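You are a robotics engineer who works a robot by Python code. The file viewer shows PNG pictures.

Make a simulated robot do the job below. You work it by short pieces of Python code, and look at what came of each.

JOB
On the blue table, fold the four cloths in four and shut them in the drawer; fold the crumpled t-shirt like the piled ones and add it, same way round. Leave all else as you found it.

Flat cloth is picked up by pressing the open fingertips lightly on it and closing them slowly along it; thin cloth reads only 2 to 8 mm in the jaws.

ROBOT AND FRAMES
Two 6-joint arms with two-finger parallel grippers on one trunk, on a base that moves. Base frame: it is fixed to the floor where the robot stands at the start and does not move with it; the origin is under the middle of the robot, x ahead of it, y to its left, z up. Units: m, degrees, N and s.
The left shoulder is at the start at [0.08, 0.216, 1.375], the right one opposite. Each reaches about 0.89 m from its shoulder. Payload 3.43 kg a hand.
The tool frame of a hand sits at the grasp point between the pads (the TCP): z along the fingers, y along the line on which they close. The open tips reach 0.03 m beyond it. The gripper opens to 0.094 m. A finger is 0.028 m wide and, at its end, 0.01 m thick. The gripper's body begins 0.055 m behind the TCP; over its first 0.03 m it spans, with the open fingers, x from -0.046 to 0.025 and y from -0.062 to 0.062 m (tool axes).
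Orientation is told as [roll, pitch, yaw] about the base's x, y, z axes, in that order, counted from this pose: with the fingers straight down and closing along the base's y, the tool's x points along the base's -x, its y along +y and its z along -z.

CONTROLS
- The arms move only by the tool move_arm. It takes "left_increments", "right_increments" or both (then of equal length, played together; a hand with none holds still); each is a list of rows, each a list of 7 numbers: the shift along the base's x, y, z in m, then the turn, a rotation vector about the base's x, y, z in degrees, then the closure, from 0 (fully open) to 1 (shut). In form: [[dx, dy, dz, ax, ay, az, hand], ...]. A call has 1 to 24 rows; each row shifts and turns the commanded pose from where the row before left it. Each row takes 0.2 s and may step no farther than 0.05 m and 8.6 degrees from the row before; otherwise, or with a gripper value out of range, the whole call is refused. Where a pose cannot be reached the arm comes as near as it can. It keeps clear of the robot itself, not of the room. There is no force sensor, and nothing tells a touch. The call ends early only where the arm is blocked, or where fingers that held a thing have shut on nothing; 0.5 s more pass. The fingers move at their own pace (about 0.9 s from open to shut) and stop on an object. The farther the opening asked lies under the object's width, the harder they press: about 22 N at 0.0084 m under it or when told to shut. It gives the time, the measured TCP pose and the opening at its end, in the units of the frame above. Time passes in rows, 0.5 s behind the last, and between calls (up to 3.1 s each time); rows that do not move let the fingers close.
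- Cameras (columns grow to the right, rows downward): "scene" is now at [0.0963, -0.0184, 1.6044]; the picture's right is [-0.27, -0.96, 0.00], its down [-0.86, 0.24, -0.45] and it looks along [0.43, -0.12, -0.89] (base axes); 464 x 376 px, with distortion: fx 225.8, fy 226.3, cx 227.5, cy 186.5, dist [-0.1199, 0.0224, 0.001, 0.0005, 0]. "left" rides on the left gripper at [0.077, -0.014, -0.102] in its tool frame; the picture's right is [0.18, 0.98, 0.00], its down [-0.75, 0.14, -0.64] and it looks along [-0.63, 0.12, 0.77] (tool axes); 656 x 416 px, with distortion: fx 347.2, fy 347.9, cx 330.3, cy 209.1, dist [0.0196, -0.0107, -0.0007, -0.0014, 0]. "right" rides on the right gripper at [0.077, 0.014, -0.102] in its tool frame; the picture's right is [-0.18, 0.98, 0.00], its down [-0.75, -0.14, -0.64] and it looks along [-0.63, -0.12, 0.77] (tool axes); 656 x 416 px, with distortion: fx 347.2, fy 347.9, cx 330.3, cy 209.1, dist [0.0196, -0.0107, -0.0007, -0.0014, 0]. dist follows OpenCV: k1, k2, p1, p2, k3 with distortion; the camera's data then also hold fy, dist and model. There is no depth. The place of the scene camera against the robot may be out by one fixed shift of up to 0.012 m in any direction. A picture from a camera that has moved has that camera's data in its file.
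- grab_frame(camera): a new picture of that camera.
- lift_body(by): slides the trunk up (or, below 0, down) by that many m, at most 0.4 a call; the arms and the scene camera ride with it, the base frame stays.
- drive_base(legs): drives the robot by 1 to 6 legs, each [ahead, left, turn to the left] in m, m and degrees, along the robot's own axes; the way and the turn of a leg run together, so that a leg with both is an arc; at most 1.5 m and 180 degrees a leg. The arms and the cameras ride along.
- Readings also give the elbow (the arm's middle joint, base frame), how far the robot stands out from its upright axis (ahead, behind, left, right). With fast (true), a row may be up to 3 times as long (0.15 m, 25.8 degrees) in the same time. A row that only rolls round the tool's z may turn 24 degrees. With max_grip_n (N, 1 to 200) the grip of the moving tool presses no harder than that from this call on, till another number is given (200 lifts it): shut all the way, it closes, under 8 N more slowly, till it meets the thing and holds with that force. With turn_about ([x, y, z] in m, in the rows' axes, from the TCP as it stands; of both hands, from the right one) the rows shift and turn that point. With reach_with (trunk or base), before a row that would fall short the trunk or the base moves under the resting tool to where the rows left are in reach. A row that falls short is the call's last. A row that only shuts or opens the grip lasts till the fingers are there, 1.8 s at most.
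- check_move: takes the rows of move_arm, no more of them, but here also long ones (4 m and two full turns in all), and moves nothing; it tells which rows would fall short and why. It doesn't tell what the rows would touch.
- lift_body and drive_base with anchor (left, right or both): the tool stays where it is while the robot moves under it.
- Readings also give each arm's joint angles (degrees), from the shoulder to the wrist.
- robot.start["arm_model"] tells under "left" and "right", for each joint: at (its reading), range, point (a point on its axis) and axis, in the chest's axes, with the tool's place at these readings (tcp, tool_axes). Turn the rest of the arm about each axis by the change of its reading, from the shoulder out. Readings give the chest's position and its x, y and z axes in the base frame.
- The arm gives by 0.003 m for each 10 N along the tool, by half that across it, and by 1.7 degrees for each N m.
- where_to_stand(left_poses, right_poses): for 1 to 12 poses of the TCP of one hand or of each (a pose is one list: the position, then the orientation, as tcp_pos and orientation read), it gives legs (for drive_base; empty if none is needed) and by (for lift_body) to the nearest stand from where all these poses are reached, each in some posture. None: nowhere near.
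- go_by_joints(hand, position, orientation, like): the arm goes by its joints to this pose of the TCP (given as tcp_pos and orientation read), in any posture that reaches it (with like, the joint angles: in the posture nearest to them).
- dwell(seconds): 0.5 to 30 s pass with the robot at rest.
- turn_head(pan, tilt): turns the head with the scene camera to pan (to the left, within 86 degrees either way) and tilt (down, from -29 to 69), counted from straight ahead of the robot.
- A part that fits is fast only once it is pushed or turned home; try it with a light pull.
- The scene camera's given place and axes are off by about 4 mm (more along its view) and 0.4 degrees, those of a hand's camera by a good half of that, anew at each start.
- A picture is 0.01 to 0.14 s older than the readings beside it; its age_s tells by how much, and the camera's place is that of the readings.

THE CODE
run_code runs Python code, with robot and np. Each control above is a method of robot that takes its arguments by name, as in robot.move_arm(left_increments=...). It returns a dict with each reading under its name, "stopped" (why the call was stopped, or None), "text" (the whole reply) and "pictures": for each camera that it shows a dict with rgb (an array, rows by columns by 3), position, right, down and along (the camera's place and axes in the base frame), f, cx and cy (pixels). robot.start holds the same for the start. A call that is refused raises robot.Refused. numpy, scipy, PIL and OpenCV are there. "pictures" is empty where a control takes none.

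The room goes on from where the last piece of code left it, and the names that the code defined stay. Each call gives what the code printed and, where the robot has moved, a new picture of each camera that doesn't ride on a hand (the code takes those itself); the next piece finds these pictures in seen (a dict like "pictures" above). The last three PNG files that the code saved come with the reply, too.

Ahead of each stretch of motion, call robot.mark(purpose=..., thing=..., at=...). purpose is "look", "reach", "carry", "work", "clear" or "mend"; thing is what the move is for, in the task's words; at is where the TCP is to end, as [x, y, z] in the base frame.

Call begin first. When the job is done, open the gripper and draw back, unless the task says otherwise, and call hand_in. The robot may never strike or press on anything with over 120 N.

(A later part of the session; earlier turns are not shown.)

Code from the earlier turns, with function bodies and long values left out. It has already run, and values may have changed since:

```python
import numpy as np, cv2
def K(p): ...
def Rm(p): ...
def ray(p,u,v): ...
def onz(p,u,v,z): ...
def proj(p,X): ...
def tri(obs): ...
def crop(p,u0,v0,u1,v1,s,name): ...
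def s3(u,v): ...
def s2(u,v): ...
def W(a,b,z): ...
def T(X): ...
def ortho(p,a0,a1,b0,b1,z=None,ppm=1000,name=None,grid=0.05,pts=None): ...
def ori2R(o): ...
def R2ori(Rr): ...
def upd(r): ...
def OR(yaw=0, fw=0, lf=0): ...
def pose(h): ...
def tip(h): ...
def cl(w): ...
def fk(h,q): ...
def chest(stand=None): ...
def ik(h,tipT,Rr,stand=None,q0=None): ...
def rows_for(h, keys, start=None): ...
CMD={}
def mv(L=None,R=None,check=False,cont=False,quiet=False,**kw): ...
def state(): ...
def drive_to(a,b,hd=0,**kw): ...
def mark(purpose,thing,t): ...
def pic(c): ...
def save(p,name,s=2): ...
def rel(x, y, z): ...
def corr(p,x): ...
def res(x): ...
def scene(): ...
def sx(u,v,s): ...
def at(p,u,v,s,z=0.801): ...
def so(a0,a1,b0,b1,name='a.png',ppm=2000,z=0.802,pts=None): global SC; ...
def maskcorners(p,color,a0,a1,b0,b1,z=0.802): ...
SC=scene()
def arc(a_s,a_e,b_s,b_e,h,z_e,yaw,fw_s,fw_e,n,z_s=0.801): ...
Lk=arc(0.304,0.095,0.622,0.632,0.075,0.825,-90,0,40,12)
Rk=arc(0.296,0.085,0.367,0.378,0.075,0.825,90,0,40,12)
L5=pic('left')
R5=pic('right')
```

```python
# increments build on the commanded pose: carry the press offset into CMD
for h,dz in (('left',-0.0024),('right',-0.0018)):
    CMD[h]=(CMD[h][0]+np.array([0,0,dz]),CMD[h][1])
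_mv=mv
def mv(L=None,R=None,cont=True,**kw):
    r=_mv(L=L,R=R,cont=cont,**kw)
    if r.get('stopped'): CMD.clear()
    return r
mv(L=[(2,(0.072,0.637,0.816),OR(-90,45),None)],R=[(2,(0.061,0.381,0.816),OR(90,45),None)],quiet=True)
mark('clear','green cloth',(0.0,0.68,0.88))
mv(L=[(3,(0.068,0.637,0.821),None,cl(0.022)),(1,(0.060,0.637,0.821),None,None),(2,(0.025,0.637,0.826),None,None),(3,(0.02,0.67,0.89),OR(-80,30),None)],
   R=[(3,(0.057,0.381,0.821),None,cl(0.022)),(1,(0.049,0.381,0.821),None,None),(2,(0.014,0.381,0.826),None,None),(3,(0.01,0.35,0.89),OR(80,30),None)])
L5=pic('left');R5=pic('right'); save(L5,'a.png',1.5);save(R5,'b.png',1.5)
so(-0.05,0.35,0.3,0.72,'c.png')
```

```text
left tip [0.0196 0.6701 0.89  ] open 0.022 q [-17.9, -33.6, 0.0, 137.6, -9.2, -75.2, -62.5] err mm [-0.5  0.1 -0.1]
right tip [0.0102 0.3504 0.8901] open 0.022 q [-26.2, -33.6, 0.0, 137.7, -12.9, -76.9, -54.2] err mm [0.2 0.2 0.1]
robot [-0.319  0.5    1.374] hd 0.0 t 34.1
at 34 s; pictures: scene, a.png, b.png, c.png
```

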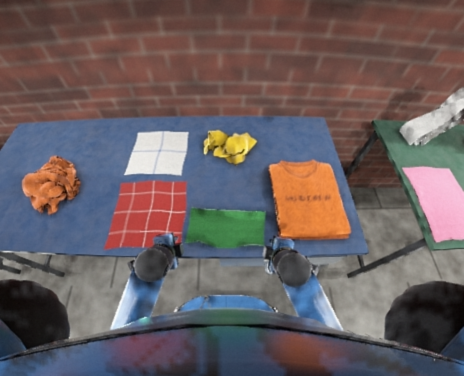

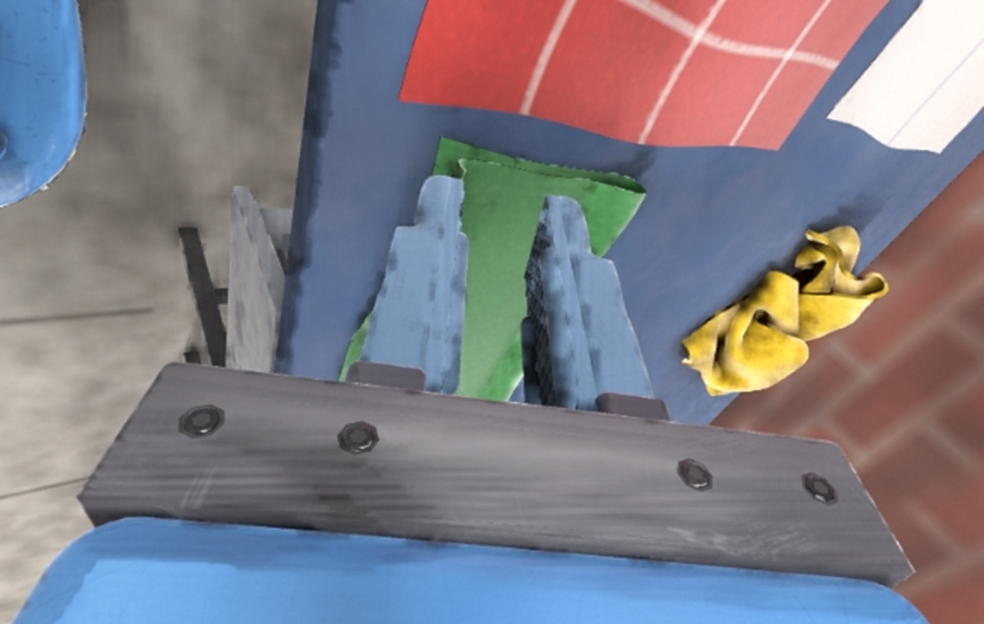

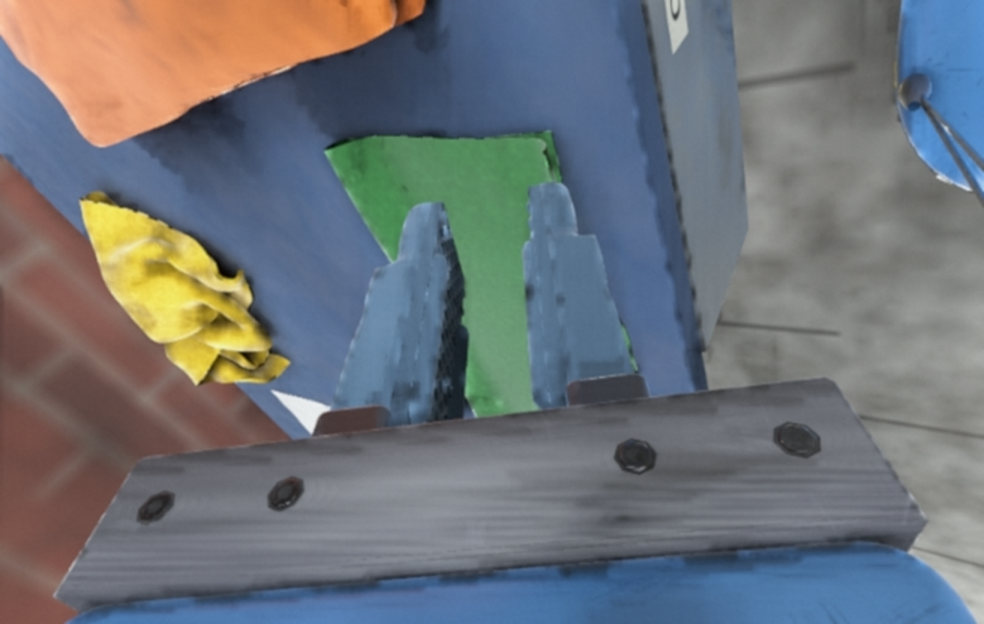

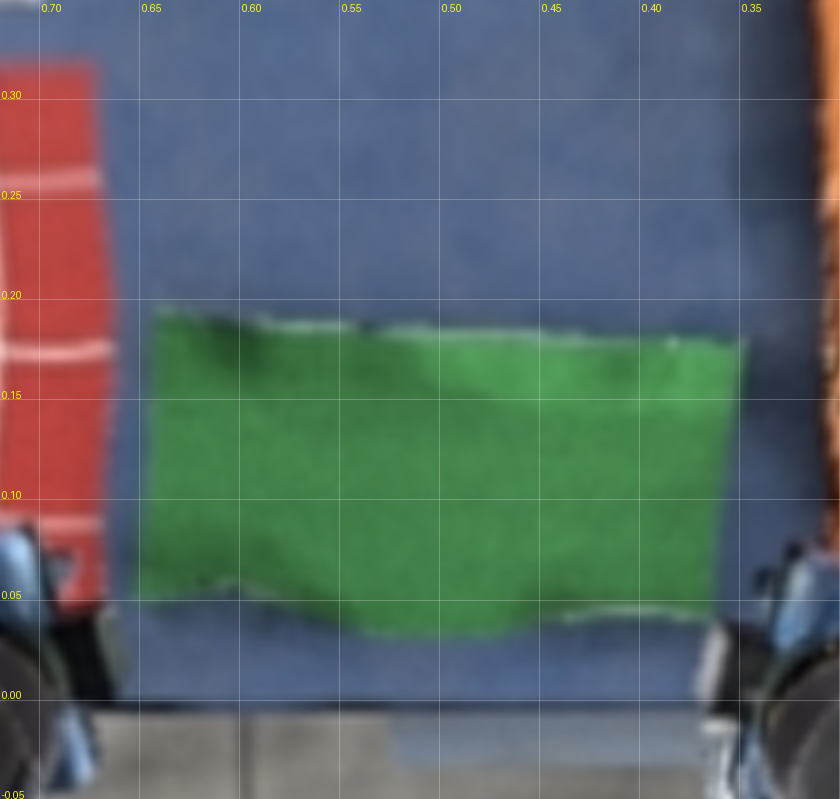

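```python
crop(L5,270,75,450,175,6,'a.png');crop(R5,210,70,390,170,6,'b.png')
def armpts(h,q,stand=None):
    c,C=chest(stand); P_,R_,pts=fk(h,q); f=lambda x:c+C@x
    return dict(sh=f(pts[1]),el=f(pts[3]),wr=f(pts[5]),tcp=f(P_),R=C@R_)
def segd(p1,q1,p2,q2):
    t=np.linspace(0,1,25)[:,None]; A=p1+(q1-p1)*t;B=p2+(q2-p2)*t
    return np.min(np.linalg.norm(A[:,None]-B[None],axis=2))
def pair(tl,Rl,tr,Rr,stand=None,ql=None,qr=None):
    ql,e1=ik('left',tl,Rl,stand,ql);qr,e2=ik('right',tr,Rr,stand,qr)
    A=armpts('left',ql,stand);B=armpts('right',qr,stand)
    sg=lambda A:[(A['el'],A['wr']),(A['wr'],A['tcp']-0.06*A['R'][:,2])]
    d=min(segd(*x,*y) for x in sg(A) for y in sg(B))
    print(np.round(ql[[0,1,3,4,5,6]]),round(e1,1),np.round(qr[[0,1,3,4,5,6]]),round(e2,1),'gap',round(d,3))
    return ql,qr
for stand in [(-0.25,0.25,1.3745,40),(-0.22,0.22,1.3745,45),(-0.28,0.30,1.3745,30)]:
    print(stand); ql=[0,10,0,100,0,-100,-45];qr=[0,10,0,100,0,-100,-130]
    for b,z,lf in [(0.625,0.8,0),(0.5,0.88,20),(0.385,0.82,40)]:
        ql,qr=pair((0.065,b,z),OR(0,0,lf),(0.175,b,z),OR(180,0,lf),stand,ql,qr)
```

```text
(-0.25, 0.25, 1.3745, 40)
[-18.  11.  88.  -0. -98. -22.] 0.0 [ -25.   32.   56.    0.  -87. -115.] 0.0 gap 0.1
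[ -47.    8.  103.  -22. -112.   -1.] 0.0 [ -12.    3.  110.   12.  -96. -125.] 0.0 gap 0.088
[ -71.   17.   73.  -36. -109.   25.] 0.0 [  17.  -18.  111.   37.  -78. -159.] 0.0 gap 0.045
(-0.22, 0.22, 1.3745, 45)
[-18.  12.  86.  -0. -98. -27.] 0.0 [ -25.   31.   57.    0.  -88. -110.] 0.0 gap 0.103
[ -46.    6.  106.  -21. -111.   -6.] 0.0 [ -13.    1.  112.   11.  -95. -120.] 0.0 gap 0.094
[ -72.   12.   80.  -37. -108.   20.] 0.0 [  14.  -22.  114.   35.  -73. -154.] 0.0 gap 0.056
(-0.28, 0.3, 1.3745, 30)
[ -16.    6.   93.   -0. -100.  -14.] 0.0 [ -29.   34.   52.    0.  -86. -121.] 0.0 gap 0.095
[ -46.    8.  103.  -21. -115.    7.] 0.1 [ -14.    6.  105.   14.  -97. -133.] 0.0 gap 0.079
[ -67.   21.   66.  -33. -111.   32.] 0.0 [  14.  -11.  105.   38.  -83. -165.] 0.0 gap 0.031
at 34 s; pictures: a.png, b.png
```

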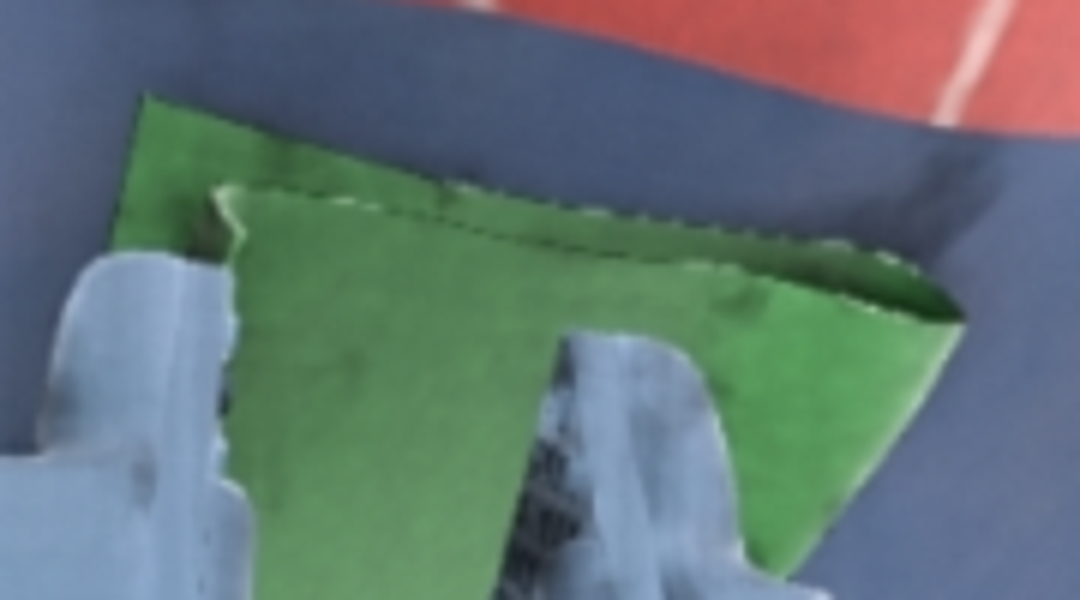

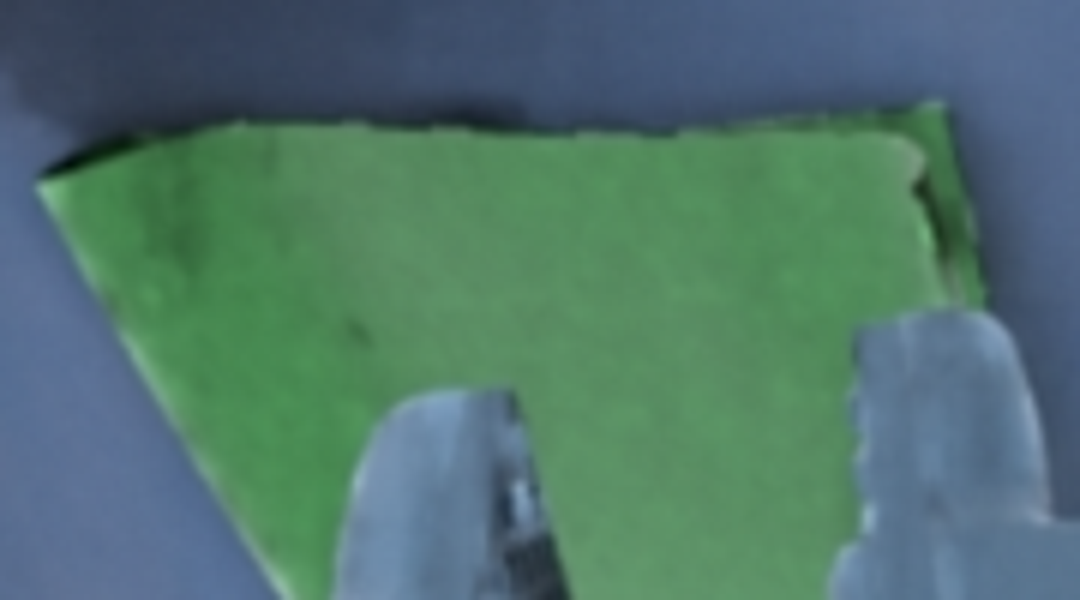

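```python
def aik(h,tipT,Rr,stand):
    c,C=chest(stand); p=C.T@(W(*tipT)-0.235*Rr[:,2]-c); Rc=C.T@Rr
    sg=1 if h=='left' else -1; sh=np.array([0.0797,0.2157*sg,0]); d=p-sh
    yaw=np.arctan2(d[1],d[0]); r_=np.hypot(d[0],d[1]); D=np.hypot(r_,d[2]); L1,L2=0.3642,0.3198
    ce=(D*D-L1*L1-L2*L2)/(2*L1*L2)
    if abs(ce)>1: return None
    e=np.arccos(ce); q2=np.arctan2(r_,-d[2])-np.arctan2(L2*np.sin(e),L1+L2*np.cos(e))
    u=np.array([np.cos(yaw),np.sin(yaw),0]); n=np.array([-np.sin(yaw),np.cos(yaw),0]); zz=np.array([0,0,1.])
    el=sh+L1*(np.sin(q2)*u-np.cos(q2)*zz); f=(p-el)/L2; t=Rc[:,2]
    q6=np.arccos(np.clip(f@t,-1,1)); ax=np.cross(f,t); ax/=np.linalg.norm(ax)+1e-12
    q5=np.arctan2(np.cross(n,ax)@f,n@ax); q7=np.arctan2(np.cross(ax,Rc[:,1])@t,ax@Rc[:,1])
    return dict(q=np.degrees([yaw*sg,q2,e,-q5,-q6,-q7]),el=c+C@el,wr=c+C@p,tcp=W(*tipT)-0.03*Rr[:,2],R=Rr,sh=c+C@sh)
def margin(A):
    if A is None: return -99
    q=A['q']; return min(107-abs(q[0]),q[1]+66,147-q[2],q[2]-15,115+q[4],172-abs(q[5]))
def gap(A,B):
    sg=lambda A:[(A['el'],A['wr']),(A['wr'],A['tcp']-0.06*A['R'][:,2])]
    return min(segd(*x,*y) for x in sg(A) for y in sg(B))
print(aik('left',(0.385,0.385,0.82),OR(0,0,40),(-0.25,0.25,1.3745,40)) and 0)
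print(np.round(aik('left',(0.065,0.385,0.82),OR(0,0,40),(-0.25,0.25,1.3745,40))['q']),np.round(aik('right',(0.175,0.385,0.82),OR(180,0,40),(-0.25,0.25,1.3745,40))['q']))
out=[]
for d in (1,-1):
  seq=[(0.5+d*0.13,0.8,0),(0.5+d*0.07,0.865,10),(0.5,0.88,18),(0.5-d*0.06,0.865,27),(0.5-d*0.12,0.817,35)]
  for hd in (15,30,45,60):
    for ar in (-0.2,-0.26,-0.32):
      for br in np.arange(0.0,0.55,0.05):
        for zs in (1.33,1.3745,1.42):
          st=(ar,br,zs,hd); mg=99;gp=9
          for b,z,lf in seq:
            A=aik('left',(0.065,b,z),OR(0,0,d*lf),st);B=aik('right',(0.175,b,z),OR(180,0,d*lf),st)
            mg=min(mg,margin(A),margin(B))
            if mg<1: break
            gp=min(gp,gap(A,B))
          if mg>=1: out.append((round(gp,3),round(mg),d,hd,ar,round(br,2),zs))
out.sort(reverse=True)
for d in(1,-1):
  for hd in (15,30,45,60): print([o for o in out if o[2]==d and o[3]==hd][:2])
```

```text
None
[ -71.   22.   61.  -35. -104.   28.] [ 17. -12.  98. -38. -73. 164.]
[(np.float64(0.04), 2, 1, 15, -0.2, np.float64(0.35), 1.42)]
[(np.float64(0.064), 4, 1, 30, -0.2, np.float64(0.25), 1.3745), (np.float64(0.05), 7, 1, 30, -0.2, np.float64(0.3), 1.42)]
[(np.float64(0.084), 6, 1, 45, -0.2, np.float64(0.15), 1.33), (np.float64(0.073), 6, 1, 45, -0.2, np.float64(0.2), 1.42)]
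[(np.float64(0.086), 12, 1, 60, -0.2, np.float64(0.1), 1.33), (np.float64(0.076), 14, 1, 60, -0.2, np.float64(0.15), 1.42)]
[(np.float64(0.027), 3, -1, 15, -0.2, np.float64(0.5), 1.42), (np.float64(0.022), 3, -1, 15, -0.26, np.float64(0.5), 1.42)]
[(np.float64(0.029), 4, -1, 30, -0.26, np.float64(0.45), 1.42)]
[(np.float64(0.033), 2, -1, 45, -0.26, np.float64(0.4), 1.42), (np.float64(0.026), 5, -1, 45, -0.32, np.float64(0.4), 1.42)]
[(np.float64(0.006), 1, -1, 60, -0.26, np.float64(0.45), 1.42)]
at 34 s; pictures: none, as the robot has not moved
```

```python
def aik(h,tipT,Rr,stand=None):
    c,C=chest(stand); p=C.T@(W(*tipT)-0.235*Rr[:,2]-c); Rc=C.T@Rr
    sg=1 if h=='left' else -1; sh=np.array([0.0797,0.2157*sg,0]); d=p-sh
    yaw=np.arctan2(d[1],d[0]); r_=np.hypot(d[0],d[1]); D=np.hypot(r_,d[2]); L1,L2=0.3643,0.3198
    ce=(D*D-L1*L1-L2*L2)/(2*L1*L2)
    if abs(ce)>1: return None
    e=np.arccos(ce); q2=np.arctan2(r_,-d[2])-np.arctan2(L2*np.sin(e),L1+L2*np.cos(e))
    u=np.array([np.cos(yaw),np.sin(yaw),0]); n=np.array([-np.sin(yaw),np.cos(yaw),0]); zz=np.array([0,0,1.])
    el=sh+L1*(np.sin(q2)*u-np.cos(q2)*zz); q2-=np.radians(5.85); e+=np.radians(12.5)
    f=np.sin(q2+e)*u-np.cos(q2+e)*zz; t=Rc[:,2]
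    q6=np.arccos(np.clip(f@t,-1,1)); ax=np.cross(f,t); ax/=np.linalg.norm(ax)+1e-12
    q5=np.arctan2(np.cross(n,ax)@f,n@ax); q7=np.arctan2(np.cross(ax,Rc[:,1])@t,ax@Rc[:,1])
    return dict(q=np.degrees([yaw*sg,q2,e,-q5*sg,-q6,-q7*sg]),el=c+C@el,wr=c+C@p,fa=c+C@(p-0.3176*f),tcp=W(*tipT)-0.03*Rr[:,2],R=Rr,sh=c+C@sh)
def gap(A,B):
    sg=lambda A:[(A['fa'],A['wr']),(A['wr'],A['tcp']-0.06*A['R'][:,2])]
    return min(segd(*x,*y) for x in sg(A) for y in sg(B))
print(np.round(aik('left',(0.065,0.385,0.82),OR(0,0,40),(-0.25,0.25,1.3745,40))['q']),np.round(aik('right',(0.175,0.385,0.82),OR(180,0,40),(-0.25,0.25,1.3745,40))['q']))
for d in (0.14,0.12,0.11,0.10,0.09):
    print(d,end=' '); mv(L=[(10,(0.2,0.5+d/2,0.82),OR(-90),None)],R=[(10,(0.2,0.5-d/2,0.82),OR(90),None)],check=True)
for bb in (0.62,0.58,0.55,0.5):
    tl=(0.065,bb,0.82);tr=(0.18,bb,0.82)
    print(bb,round(gap(aik('left',tl,OR(0)),aik('right',tr,OR(180))),3),end=' '); mv(L=[(12,tl,OR(0),None)],R=[(6,(0.2,0.4,0.85),OR(130),None),(8,tr,OR(180),None)],check=True)
```

```text
[ -71.   17.   73.  -36. -109.   24.] [  17.  -18.  111.   37.  -78. -159.]
0.14 10 rows: every row is in reach
0.12 10 rows: every row is in reach
0.11 10 rows: every row is in reach
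0.1 10 rows: every row is in reach
0.09 10 rows: every row is in reach
0.62 0.072 step big right_increments 0.036 9.6
14 rows: right hand would fall short: row 14 (row 14: the arm would meet the other arm; short by 0.009 m and 2.0 degrees; another posture of the arm reaches the last pose; with reach_with the robot looks for a place from which the rows are in reach)
0.58 0.066 step big right_increments 0.036 9.6
14 rows: right hand would fall short: row 14 (row 14: the arm would meet the other arm; short by 0.017 m and 5.0 degrees; another posture of the arm reaches the last pose; with reach_with the robot looks for a place from which the rows are in reach)
0.55 0.062 step big right_increments 0.036 9.6
14 rows: right hand would fall short: row 13, 14 (row 13: the arm would meet the other arm; short by 0.004 m and 1.0 degrees; another posture of the arm reaches the last pose; with reach_with the robot looks for a place from which the rows are in reach)
0.5 0.053 step big right_increments 0.036 9.6
14 rows: every row is in reach
at 34 s; pictures: scene
```

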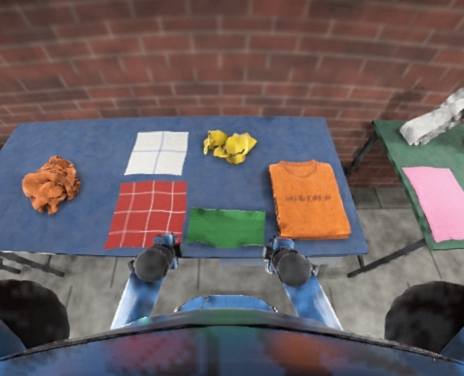

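```python
def search(seq,hds,ars,brs,zss,top=6,mmin=3):
    out=[]
    for hd in hds:
      for ar in ars:
        for br in brs:
          for zs in zss:
            st=(ar,br,zs,hd); mg=99;gp=9
            for tl,Rl,tr,Rr in seq:
                A=aik('left',tl,Rl,st);B=aik('right',tr,Rr,st)
                mg=min(mg,margin(A),margin(B))
                if mg<mmin: break
                gp=min(gp,gap(A,B))
            if mg>=mmin: out.append((round(float(gp),3),round(float(mg)),hd,round(float(ar),2),round(float(br),2),zs))
    out.sort(reverse=True)
    for hd in hds: print(hd,[o for o in out if o[2]==hd][:3])
    return out
seq=[((0.163+0.012*s,b,z),OR(-180,-sp*0.3,-lf),(0.058+0.008*s,b,z),OR(0,sp,-lf)) for s,b,z,lf,sp in [(0,0.37,0.8,0,8),(.25,0.43,0.865,8,14),(.5,0.5,0.88,16,18),(.75,0.56,0.865,26,20),(1,0.62,0.817,38,20),(1,0.67,0.83,38,20)]]
o=search(seq,(-15,-30,-40,-50),(-0.2,-0.25,-0.3),np.arange(0.55,1.0,0.05),(1.33,1.3745))
```

```text
-15 []
-30 [(0.113, 3, -30, -0.2, 0.8, 1.33), (0.075, 6, -30, -0.2, 0.75, 1.3745), (0.074, 4, -30, -0.25, 0.75, 1.33)]
-40 [(0.1, 7, -40, -0.2, 0.8, 1.33), (0.095, 13, -40, -0.2, 0.8, 1.3745), (0.088, 8, -40, -0.25, 0.8, 1.33)]
-50 [(0.115, 8, -50, -0.2, 0.85, 1.33), (0.112, 16, -50, -0.2, 0.85, 1.3745), (0.099, 9, -50, -0.25, 0.85, 1.33)]
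at 34 s; pictures: none, as the robot has not moved
```

```python
mark('reach','green cloth',(0.16,0.37,0.80))
drive_to(-0.2,0.85,-50)
SC=scene(); print(maskcorners(SC,'green',-0.02,0.4,0.3,0.7))
Lk=[(6,(0.17,0.56,0.89),OR(-155,5,-10),cl(0.036)),(5,(0.163,0.385,0.865),OR(-178,-2,0),None),(2,(0.163,0.37,0.825),OR(-180,-2,0),None)]
Rk=[(6,(0.0,0.45,0.89),OR(15,12,-10),cl(0.036)),(5,(0.05,0.385,0.865),OR(2,8,0),None),(2,(0.058,0.377,0.825),OR(0,8,0),None)]
r=mv(L=Lk,R=Rk,check=True)
```

```text
left tip [0.1479 0.6996 0.8903] open 0.022 q [-17.5, -33.6, 0.0, 137.6, -8.8, -75.0, -62.7] 
right tip [-0.103   0.5005  0.8899] open 0.022 q [-26.2, -33.7, 0.0, 137.7, -12.9, -76.8, -54.2] 
robot [-0.201  0.849  1.374] hd -49.8 t 37.2
{'nl': array([0.052, 0.65 ]), 'nr': array([0.043, 0.367]), 'fl': array([0.195, 0.636]), 'fr': array([0.176, 0.341]), 'area': 0.0419405}
13 rows: every row is in reach
at 37 s; pictures: scene
```

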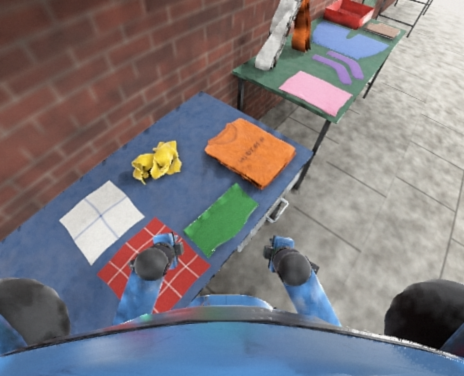

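```python
mv(L=Lk,R=Rk)
def hands(s=1.5):
    global LP,RP
    LP=pic('left');RP=pic('right'); save(LP,'a.png',s);save(RP,'b.png',s)
hands()
```

```text
left tip [0.164  0.3708 0.8244] open 0.0367 q [-24.4, 40.7, 0.0, 44.3, 2.1, -85.5, -105.8] err mm [ 1.1  0.8 -0.6]
right tip [0.0593 0.3781 0.8249] open 0.0371 q [-11.2, 13.0, 0.0, 88.8, 5.1, -95.7, -38.3] err mm [ 1.4  1.  -0.1]
robot [-0.199  0.85   1.374] hd -49.8 t 40.3
at 40 s; pictures: scene, a.png, b.png
```

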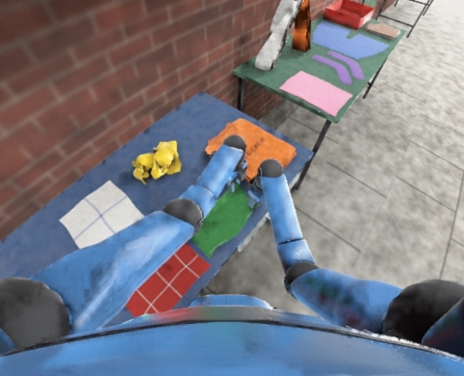

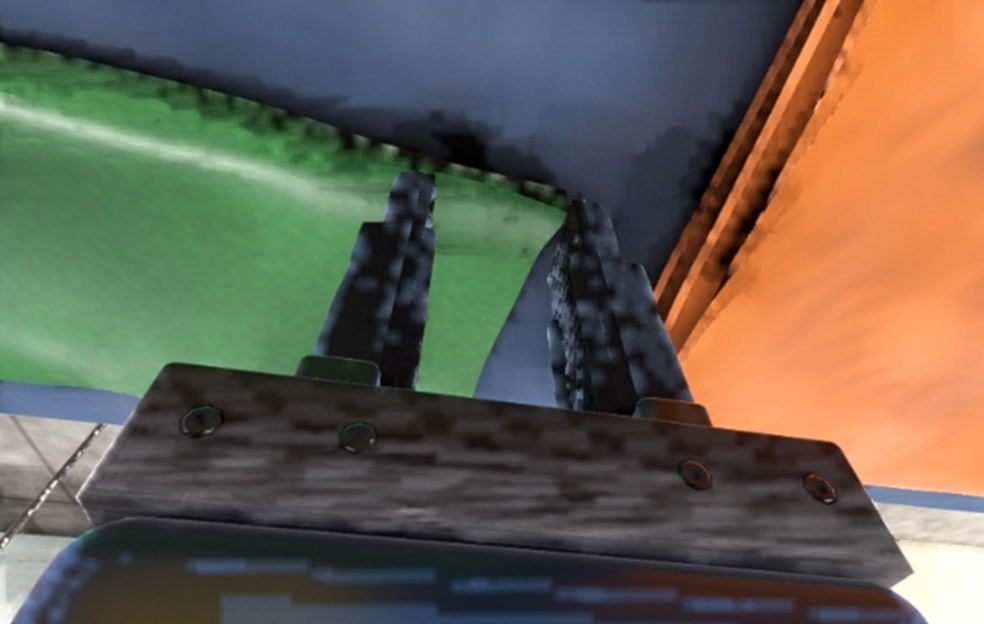

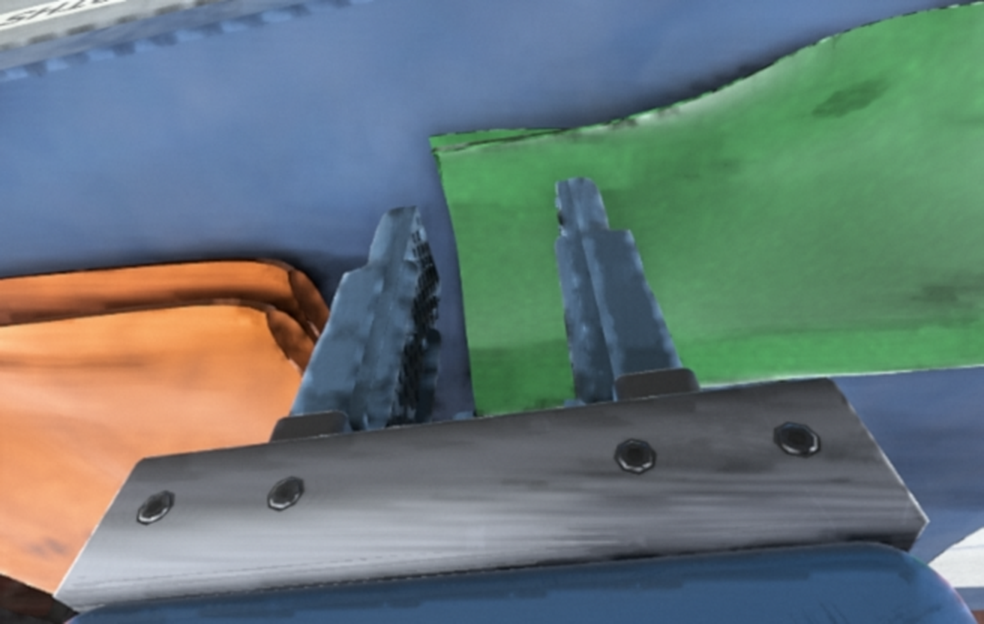

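```python
print('far',at(LP,566,192,1.5,0.803),at(LP,568,210,1.5,0.807),at(LP,530,270,1.5,0.803),at(LP,476,395,1.5,0.803),at(LP,400,150,1.5,0.803))
print('near',at(RP,429,137,1.5,0.801),at(RP,452,230,1.5,0.802),at(RP,475,410,1.5,0.802))
```

```text
far [0.1677 0.3492 0.803 ] [0.1637 0.3478 0.807 ] [0.1352 0.3535 0.803 ] [0.0621 0.3614 0.803 ] [0.1719 0.4022 0.803 ]
near [0.041  0.3623 0.801 ] [0.0756 0.3608 0.802 ] [0.1914 0.3445 0.802 ]
at 40 s; pictures: none, as the robot has not moved
```

```python
mv(L=[(2,(0.157,0.363,0.806),OR(-180,-2,0),None),(2,(0.157,0.363,0.7995),None,None)],R=[(2,(0.058,0.375,0.807),OR(0,8,0),None),(2,(0.058,0.375,0.801),None,None)])
mark('work','green cloth',(0.17,0.62,0.82))
mv(L=[(6,(0.157,0.378,0.7995),None,1.0),(1,None,None,1.0)],R=[(6,(0.058,0.390,0.801),None,1.0),(1,None,None,1.0)])
hands()
```

```text
left tip [0.1575 0.3632 0.8018] open 0.0367 q [-25.4, 45.6, 0.0, 30.8, 1.9, -77.0, -105.1] err mm [0.4 0.2 2.3]
right tip [0.0587 0.376  0.8029] open 0.036 q [-10.9, 13.0, 0.0, 84.7, 5.2, -91.6, -38.6] err mm [0.7 0.9 1.9]
robot [-0.2    0.851  1.374] hd -49.8 t 42.4
left tip [0.1576 0.3783 0.802 ] open 0.0032 q [-24.8, 40.2, 0.0, 40.9, 2.2, -81.8, -105.6] err mm [0.7 0.3 2.5]
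right tip [0.0598 0.3911 0.803 ] open 0.0021 q [-12.7, 11.5, 0.0, 86.7, 4.6, -91.8, -36.8] err mm [1.8 1.2 2. ]
robot [-0.2    0.851  1.374] hd -49.8 t 44.8
at 45 s; pictures: scene, a.png, b.png
```

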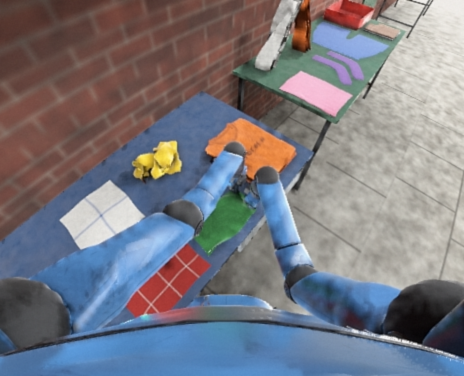

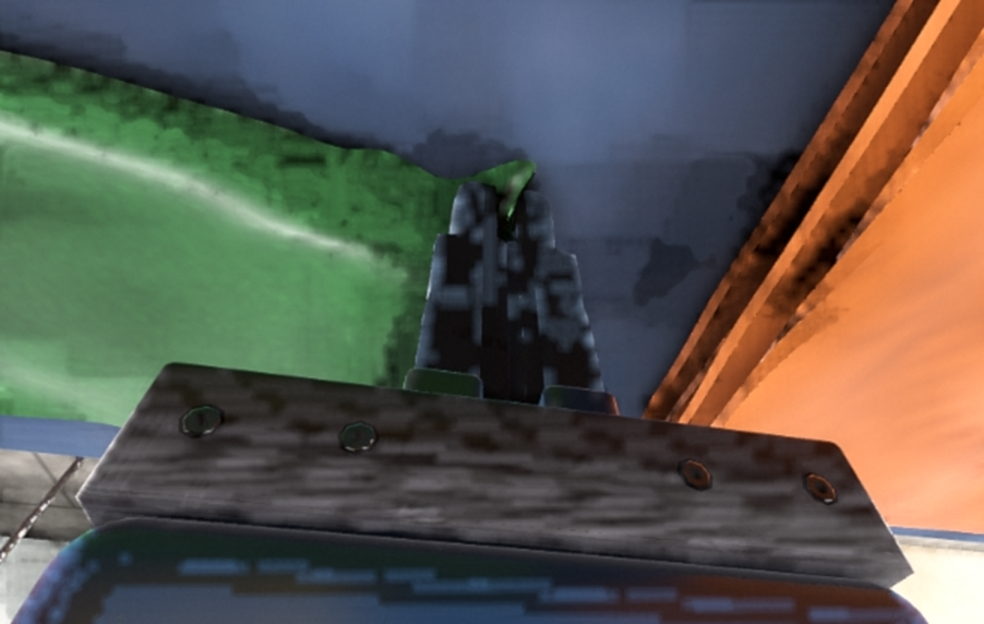

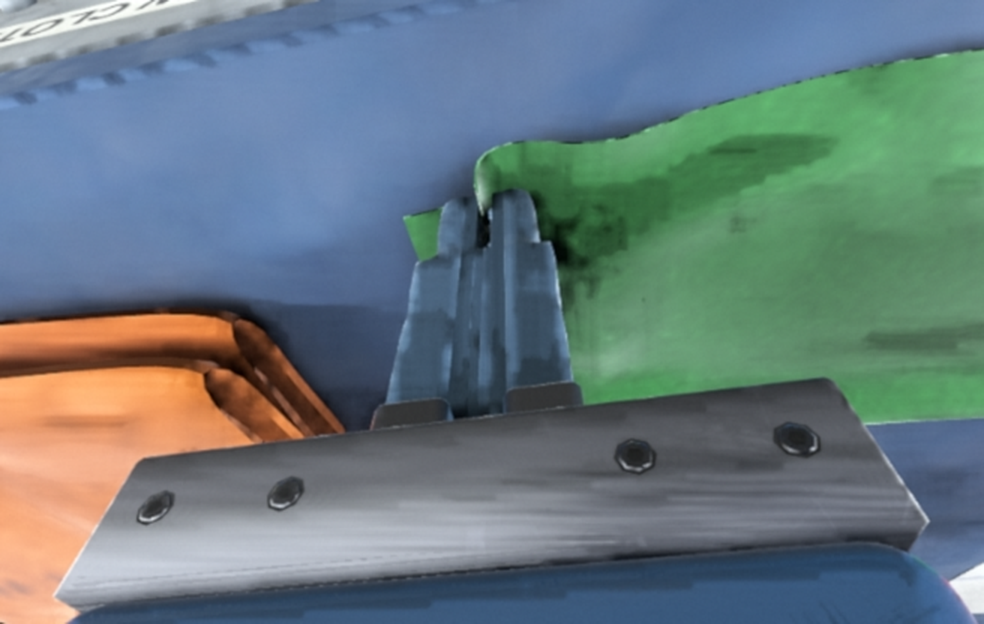

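```python
print(at(RP,403,216,1.5,0.801))
mark('mend','green cloth',(0.058,0.39,0.80))
mv(R=[(2,(0.058,0.383,0.808),OR(0,8,2),cl(0.02)),(3,(0.058,0.375,0.808),OR(0,8,4),cl(0.042)),(1,None,None,None),(2,(0.058,0.375,0.801),None,None)])
RP=pic('right');save(RP,'a.png',1.5)
```

```text
[0.0524 0.3657 0.801 ]
left tip [0.158  0.3782 0.802 ] open 0.0032 q [-24.8, 40.3, 0.0, 40.9, 2.1, -81.8, -105.6] err mm [1.1 0.1 2.5]
right tip [0.0592 0.3762 0.8032] open 0.0423 q [-9.5, 14.6, 0.0, 82.4, 8.0, -93.4, -39.9] err mm [1.2 1.3 2.2]
robot [-0.2    0.851  1.374] hd -49.8 t 46.6
at 47 s; pictures: scene, a.png
```

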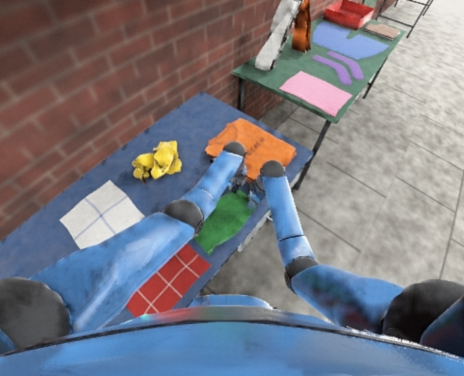

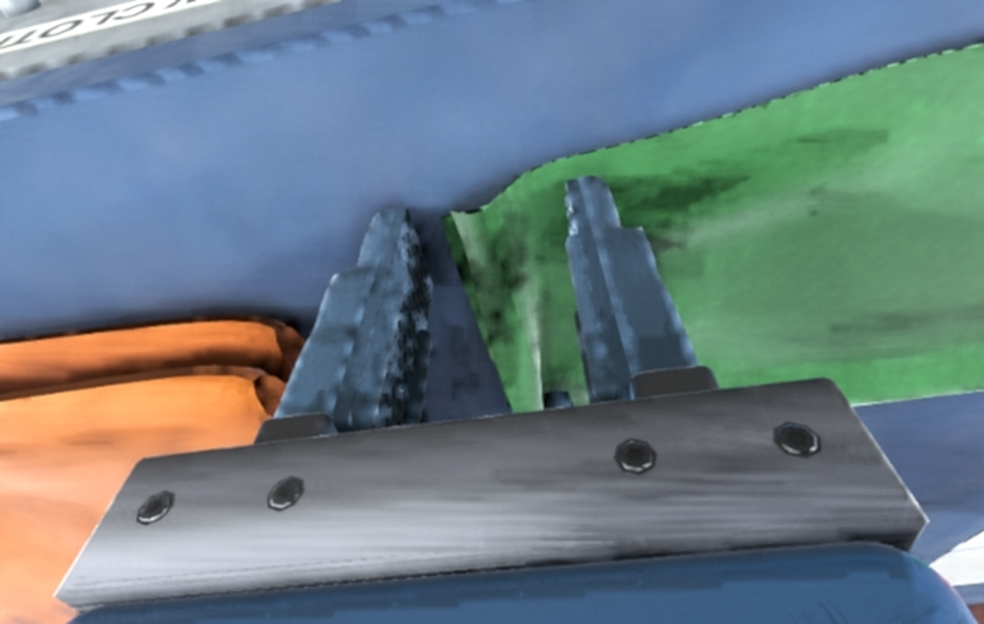

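```python
k=[(1,(0.060,0.375,0.805),OR(0,5,4),None),(1,(0.064,0.375,0.8035),OR(0,2,4),None),(1,(0.064,0.375,0.7995),None,None)]
r=mv(R=k,check=True)
if 'every row' in r['text']:
    mv(R=k)
    mv(R=[(6,(0.064,0.392,0.7985),None,1.0),(1,None,None,1.0)])
    RP=pic('right');save(RP,'a.png',1.5)
```

```text
3 rows: every row is in reach
left tip [0.1582 0.3783 0.802 ] open 0.0032 q [-24.8, 40.3, 0.0, 40.8, 2.1, -81.8, -105.6] err mm [1.3 0.3 2.5]
right tip [0.0649 0.3763 0.8018] open 0.042 q [-11.9, 18.5, 0.0, 76.9, 4.1, -96.2, -37.6] err mm [0.9 1.5 2.3]
robot [-0.2    0.851  1.375] hd -49.8 t 47.5
left tip [0.1582 0.3783 0.802 ] open 0.0032 q [-24.8, 40.3, 0.0, 40.8, 2.1, -81.7, -105.6] err mm [1.3 0.3 2.5]
right tip [0.0653 0.3924 0.8014] open 0.0073 q [-13.4, 17.0, 0.0, 79.0, 4.3, -96.8, -36.3] err mm [1.3 0.5 2.9]
robot [-0.2    0.851  1.374] hd -49.8 t 49.1
at 49 s; pictures: scene, a.png
```

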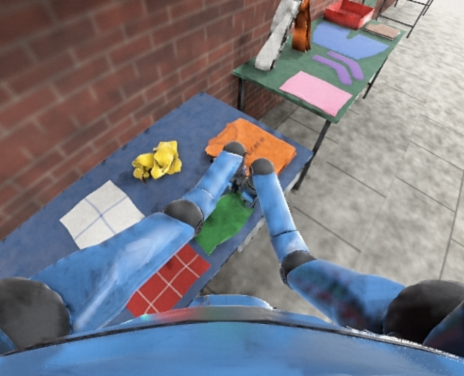

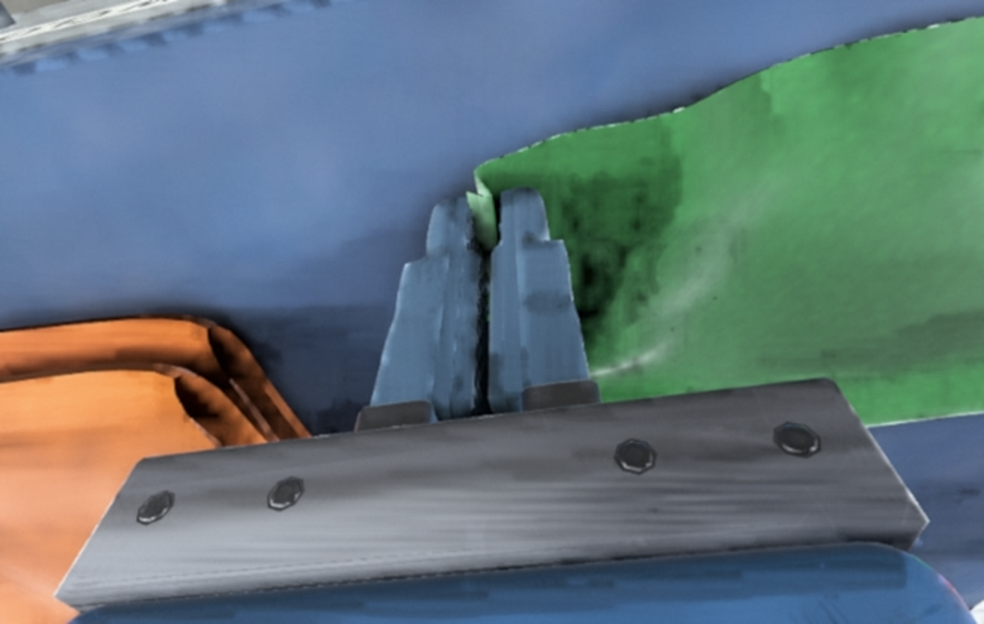

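```python
def arc(p0,p1,h,o0,o1,n,osp=1.0):
    ks=[];p0=np.array(p0,float);p1=np.array(p1,float);o0=np.array(o0,float);o1=np.array(o1,float)
    for i in range(1,n+1):
        s=i/n; ph=np.pi*s; u=0.6*(1-np.cos(ph))/2+0.4*s
        p=p0+(p1-p0)*u; p[2]=p0[2]+(p1[2]-p0[2])*s+h*np.sin(ph)
        ks.append((1,tuple(p),OR(*(o0+(o1-o0)*s**osp)),None))
    return ks
mark('work','green cloth',(0.174,0.606,0.82))
Lk=arc((0.157,0.378,0.802),(0.176,0.606,0.820),0.07,(-180,-2,0),(-180,-6,-38),13)
Rk=arc((0.064,0.392,0.802),(0.076,0.620,0.820),0.07,(0,4,4),(0,18,-38),13)
r=mv(L=Lk,R=Rk,check=True)
if 'every row' in r['text']:
    mv(L=Lk,R=Rk); hands(); so(-0.05,0.3,0.35,0.72,'c.png')
```

```text
13 rows: right hand would fall short: row 11, 12, 13 (row 11: the arm would meet the robot's body; short by 0.01 m and 1.0 degrees; no clear posture reaches the last pose from here; it does with the base 0.0 m ahead and 0.1 to the left; it does with the tool turned by [28.0, -5.0, 9.0] degrees about the base axes; with reach_with the robot looks for a place from which the rows are in reach)
at 49 s; pictures: scene
```

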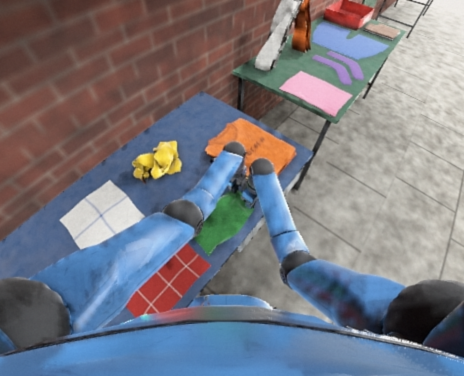

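```python
for lf,sp,spl in [(-38,18,-6),(-30,12,-8),(-25,8,-10),(-30,6,-12),(-20,10,-8),(-25,2,-14)]:
    Lk=arc((0.157,0.378,0.802),(0.176,0.606,0.820),0.07,(-180,-2,0),(-180,spl,lf),13)+[(2,(0.176,0.65,0.828),None,None)]
    Rk=arc((0.064,0.392,0.802),(0.076,0.620,0.820),0.07,(0,4,4),(0,sp,lf),13)+[(2,(0.076,0.665,0.828),None,None)]
    A=aik('left',Lk[12][1],Lk[12][2]);B=aik('right',Rk[12][1],Rk[12][2]); c,C=chest()
    print(lf,sp,spl,np.round(A['q']),np.round(B['q']),np.round(C.T@(B['wr']-c),3),np.round(C.T@(B['el']-c),3),round(gap(A,B),3)); r=mv(L=Lk,R=Rk,check=True)
```

```text
-38 18 -6 [   6.  -16.  110.   32.  -73. -139.] [-69.  -2.  96. -42. -89.  18.] [ 0.202  0.102 -0.38 ] [ 0.087 -0.196 -0.364] 0.125
15 rows: right hand would fall short: row 11, 12, 13, 14, 15 (row 11: the arm would meet the robot's body; short by 0.01 m and 1.0 degrees; no clear posture reaches the last pose from here; it does with the base 0.0 m ahead and 0.2 to the left; with reach_with the robot looks for a place from which the rows are in reach)
-30 12 -8 [   3.  -12.  110.   26.  -81. -133.] [-64.  -1.  98. -32. -92.  11.] [ 0.235  0.102 -0.356] [ 0.095 -0.185 -0.363] 0.122
15 rows: right hand would fall short: row 12, 13, 14, 15 (row 12: the arm would meet the robot's body; short by 0.006 m and 1.0 degrees; no clear posture reaches the last pose from here; it does with the base -0.071 m ahead and 0.071 to the left; it does with the tool turned by [14.0, -22.0, 15.0] degrees about the base axes; with reach_with the robot looks for a place from which the rows are in reach)
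-25 8 -10 [   2.   -9.  109.   24.  -87. -130.] [-61.   1.  99. -26. -96.   7.] [ 0.258  0.102 -0.344] [ 0.102 -0.176 -0.362] 0.121
15 rows: right hand would fall short: row 12, 13, 14, 15 (row 12: the arm would meet the robot's body; short by 0.006 m and 1.0 degrees; no clear posture reaches the last pose from here; it does with the base 0.0 m ahead and 0.1 to the left; it does with the tool turned by [15.0, -23.0, 12.0] degrees about the base axes; with reach_with the robot looks for a place from which the rows are in reach)
-30 6 -12 [   5.  -10.  108.   30.  -85. -134.] [-63.   3.  95. -31. -98.   9.] [ 0.25   0.12  -0.352] [ 0.105 -0.165 -0.36 ] 0.112
15 rows: right hand would fall short: row 12, 13, 14, 15 (row 12: the arm would meet the robot's body; short by 0.021 m and 3.0 degrees; no clear posture reaches the last pose from here; it does with the base 0.0 m ahead and 0.2 to the left; it does with the tool turned by [15.0, -23.0, 13.0] degrees about the base axes; with reach_with the robot looks for a place from which the rows are in reach)
-20 10 -8 [  -2.   -7.  109.   19.  -91. -126.] [-58.  -0. 102. -21. -93.   5.] [ 0.268  0.083 -0.337] [ 0.098 -0.187 -0.363] 0.128
15 rows: right hand would fall short: row 14, 15 (row 14: the arm would meet the robot's body; short by 0.011 m and 0.0 degrees; no clear posture reaches the last pose from here; it does with the base 0.0 m ahead and 0.1 to the left; it does with the tool turned by [14.0, -24.0, 11.0] degrees about the base axes; with reach_with the robot looks for a place from which the rows are in reach)
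-25 2 -14 [   4.   -7.  107.   27.  -90. -131.] [ -60.    5.   95.  -25. -101.    6.] [ 0.273  0.12  -0.342] [ 0.114 -0.156 -0.358] 0.111
15 rows: right hand would fall short: row 12, 13, 14, 15 (row 12: the arm would meet the robot's body; short by 0.005 m and 1.0 degrees; no clear posture reaches the last pose from here; it does with the base 0.0 m ahead and 0.1 to the left; it does with the tool turned by [15.0, -24.0, 10.0] degrees about the base axes; with reach_with the robot looks for a place from which the rows are in reach)
at 49 s; pictures: scene
```

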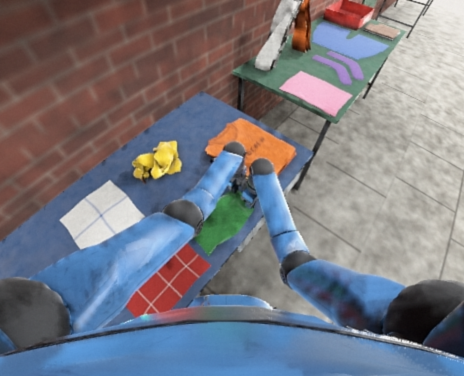

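```python
for br in (0.95,0.98,1.0):
    st=(-0.2,br,1.3745,-50)
    for b in (0.0,0.045):
        A=aik('left',(0.176,0.606+b,0.82),OR(-180,-4,-38),st);B=aik('right',(0.076,0.62+b,0.82),OR(0,12,-38),st)
        print(br,np.round(A['q']),np.round(B['q']),round(gap(A,B),3))
Lk=[(1,(0.157,0.383,0.822),OR(-180,-2,-3),None),(1,(0.159,0.397,0.845),OR(-180,-3,-7),None),(2,(0.162,0.43,0.868),OR(-180,-3,-15),None)]
Rk=[(1,(0.063,0.397,0.822),OR(0,5,0),None),(1,(0.063,0.411,0.845),OR(0,7,-5),None),(2,(0.064,0.444,0.868),OR(0,10,-15),None)]
r=mv(L=Lk,R=Rk,check=True)
if 'every row' in r['text']:
    mv(L=Lk,R=Rk); drive_to(-0.2,0.98,-50); hands()
```

```text
0.95 [  -8.   -5.  100.   25.  -66. -126.] [-52.  -2.  97. -38. -84.   3.] 0.124
0.95 [  -3.  -10.  106.   27.  -68. -131.] [-60.  -1.  96. -39. -89.   8.] 0.121
0.98 [ -10.   -1.   96.   23.  -65. -124.] [-47.  -2.  97. -37. -81.  -1.] 0.124
0.98 [  -6.   -7.  102.   25.  -67. -128.] [-55.  -2.  96. -39. -85.   5.] 0.124
1.0 [ -12.    2.   93.   23.  -64. -123.] [-44.  -2.  96. -37. -79.  -4.] 0.124
1.0 [  -8.   -4.  100.   25.  -66. -126.] [-51.  -2.  97. -38. -83.   2.] 0.124
4 rows: every row is in reach
left tip [0.1626 0.4316 0.8676] open 0.0021 q [-20.1, 18.3, 0.0, 87.8, 8.0, -93.1, -108.8] err mm [ 0.7  1.6 -0.4]
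right tip [0.0654 0.4447 0.8689] open 0.0021 q [-26.7, 3.3, 0.0, 107.4, -9.8, -95.3, -25.7] err mm [1.4 0.7 0.9]
robot [-0.2    0.851  1.374] hd -49.8 t 51.2
left tip [0.1608 0.5615 0.8682] open 0.0021 q [-20.1, 18.2, 0.0, 87.9, 8.0, -93.1, -108.8] 
right tip [0.0638 0.5744 0.8692] open 0.0021 q [-26.7, 3.3, 0.0, 107.3, -9.8, -95.3, -25.7] 
robot [-0.2    0.982  1.374] hd -50.2 t 53.2
at 53 s; pictures: scene, a.png, b.png
```

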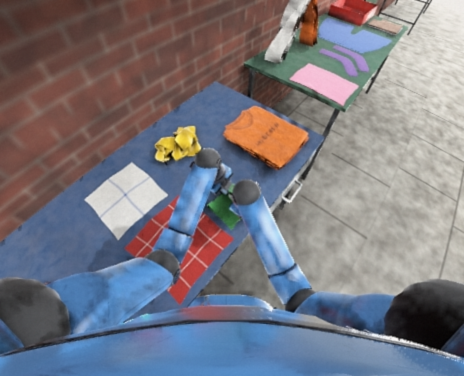

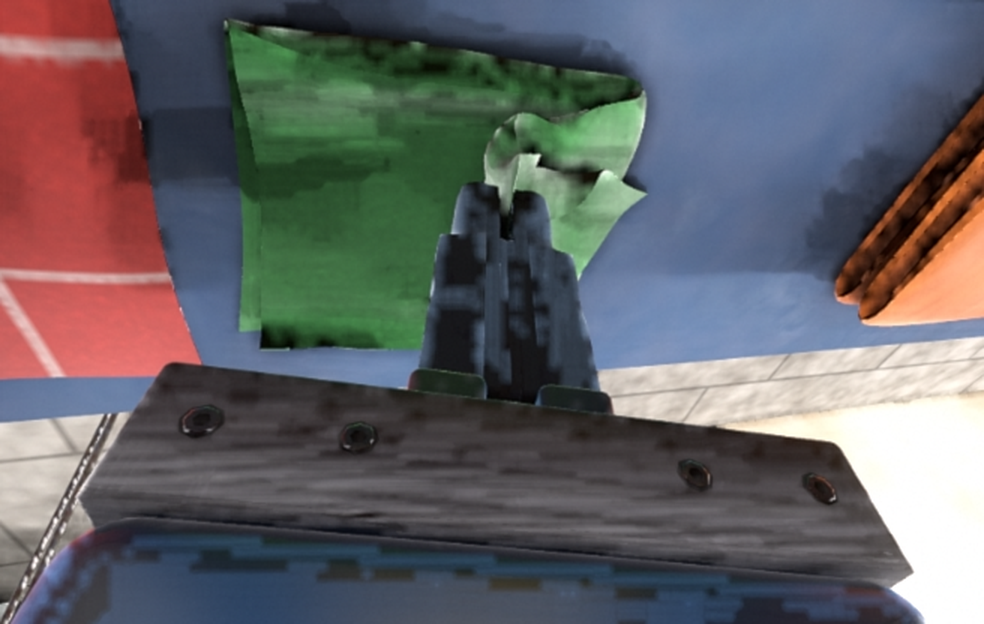

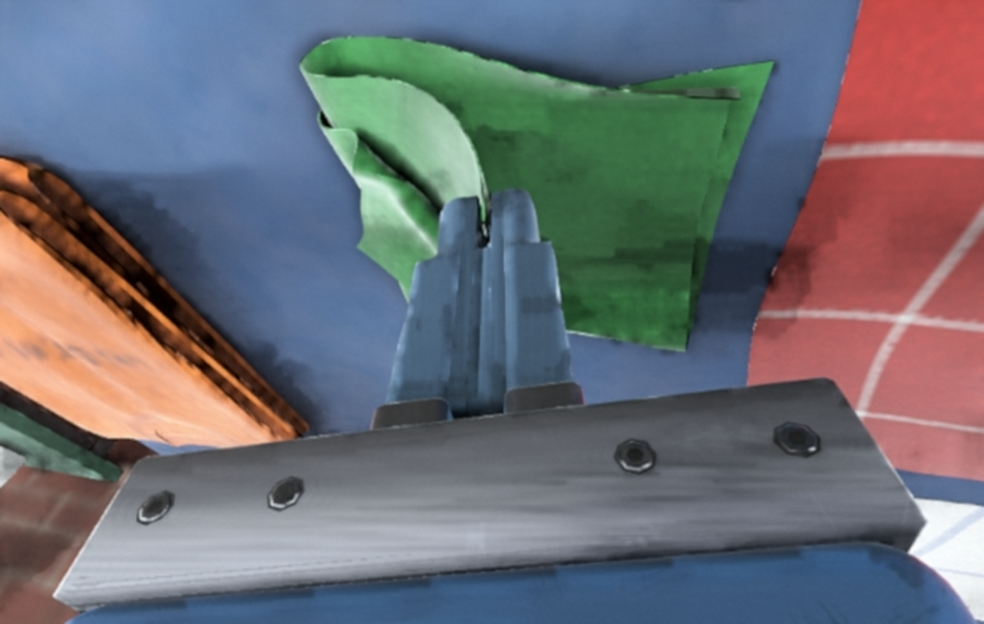

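```python
crop(LP,290,30,470,200,6,'a.png');crop(RP,180,10,360,210,6,'b.png')
for l,r_ in [((647,193),(317,115)),((647,193),(359,247)),((606,172),(359,247)),((540,155),(359,247))]:
    X,e=tri([(LP,*sx(*l,1.5)),(RP,*sx(*r_,1.5))]); print(np.round(T(X),3),e)
print(at(LP,226,20,1.5,0.805),at(LP,240,331,1.5),at(RP,775,62,1.5),at(RP,740,92,1.5,0.808),at(RP,303,65,1.5,0.805),at(LP,645,90,1.5,0.806))
```

```text
[0.099 0.422 0.737] [array([-4.9, -1.9]), array([-5.1,  2. ])]
[0.136 0.466 0.803] [array([0.5, 0.2]), array([ 0.5, -0.2])]
[0.137 0.475 0.797] [array([14.2,  7.1]), array([13.4, -4.2])]
[0.136 0.493 0.797] [array([33.2, 19.6]), array([33.8, -5.7])]
[0.1885 0.6324 0.805 ] [0.0558 0.6469 0.801 ] [0.057 0.65  0.801] [0.0621 0.6403 0.808 ] [0.0399 0.4873 0.805 ] [0.1819 0.4894 0.806 ]
at 53 s; pictures: a.png, b.png
```

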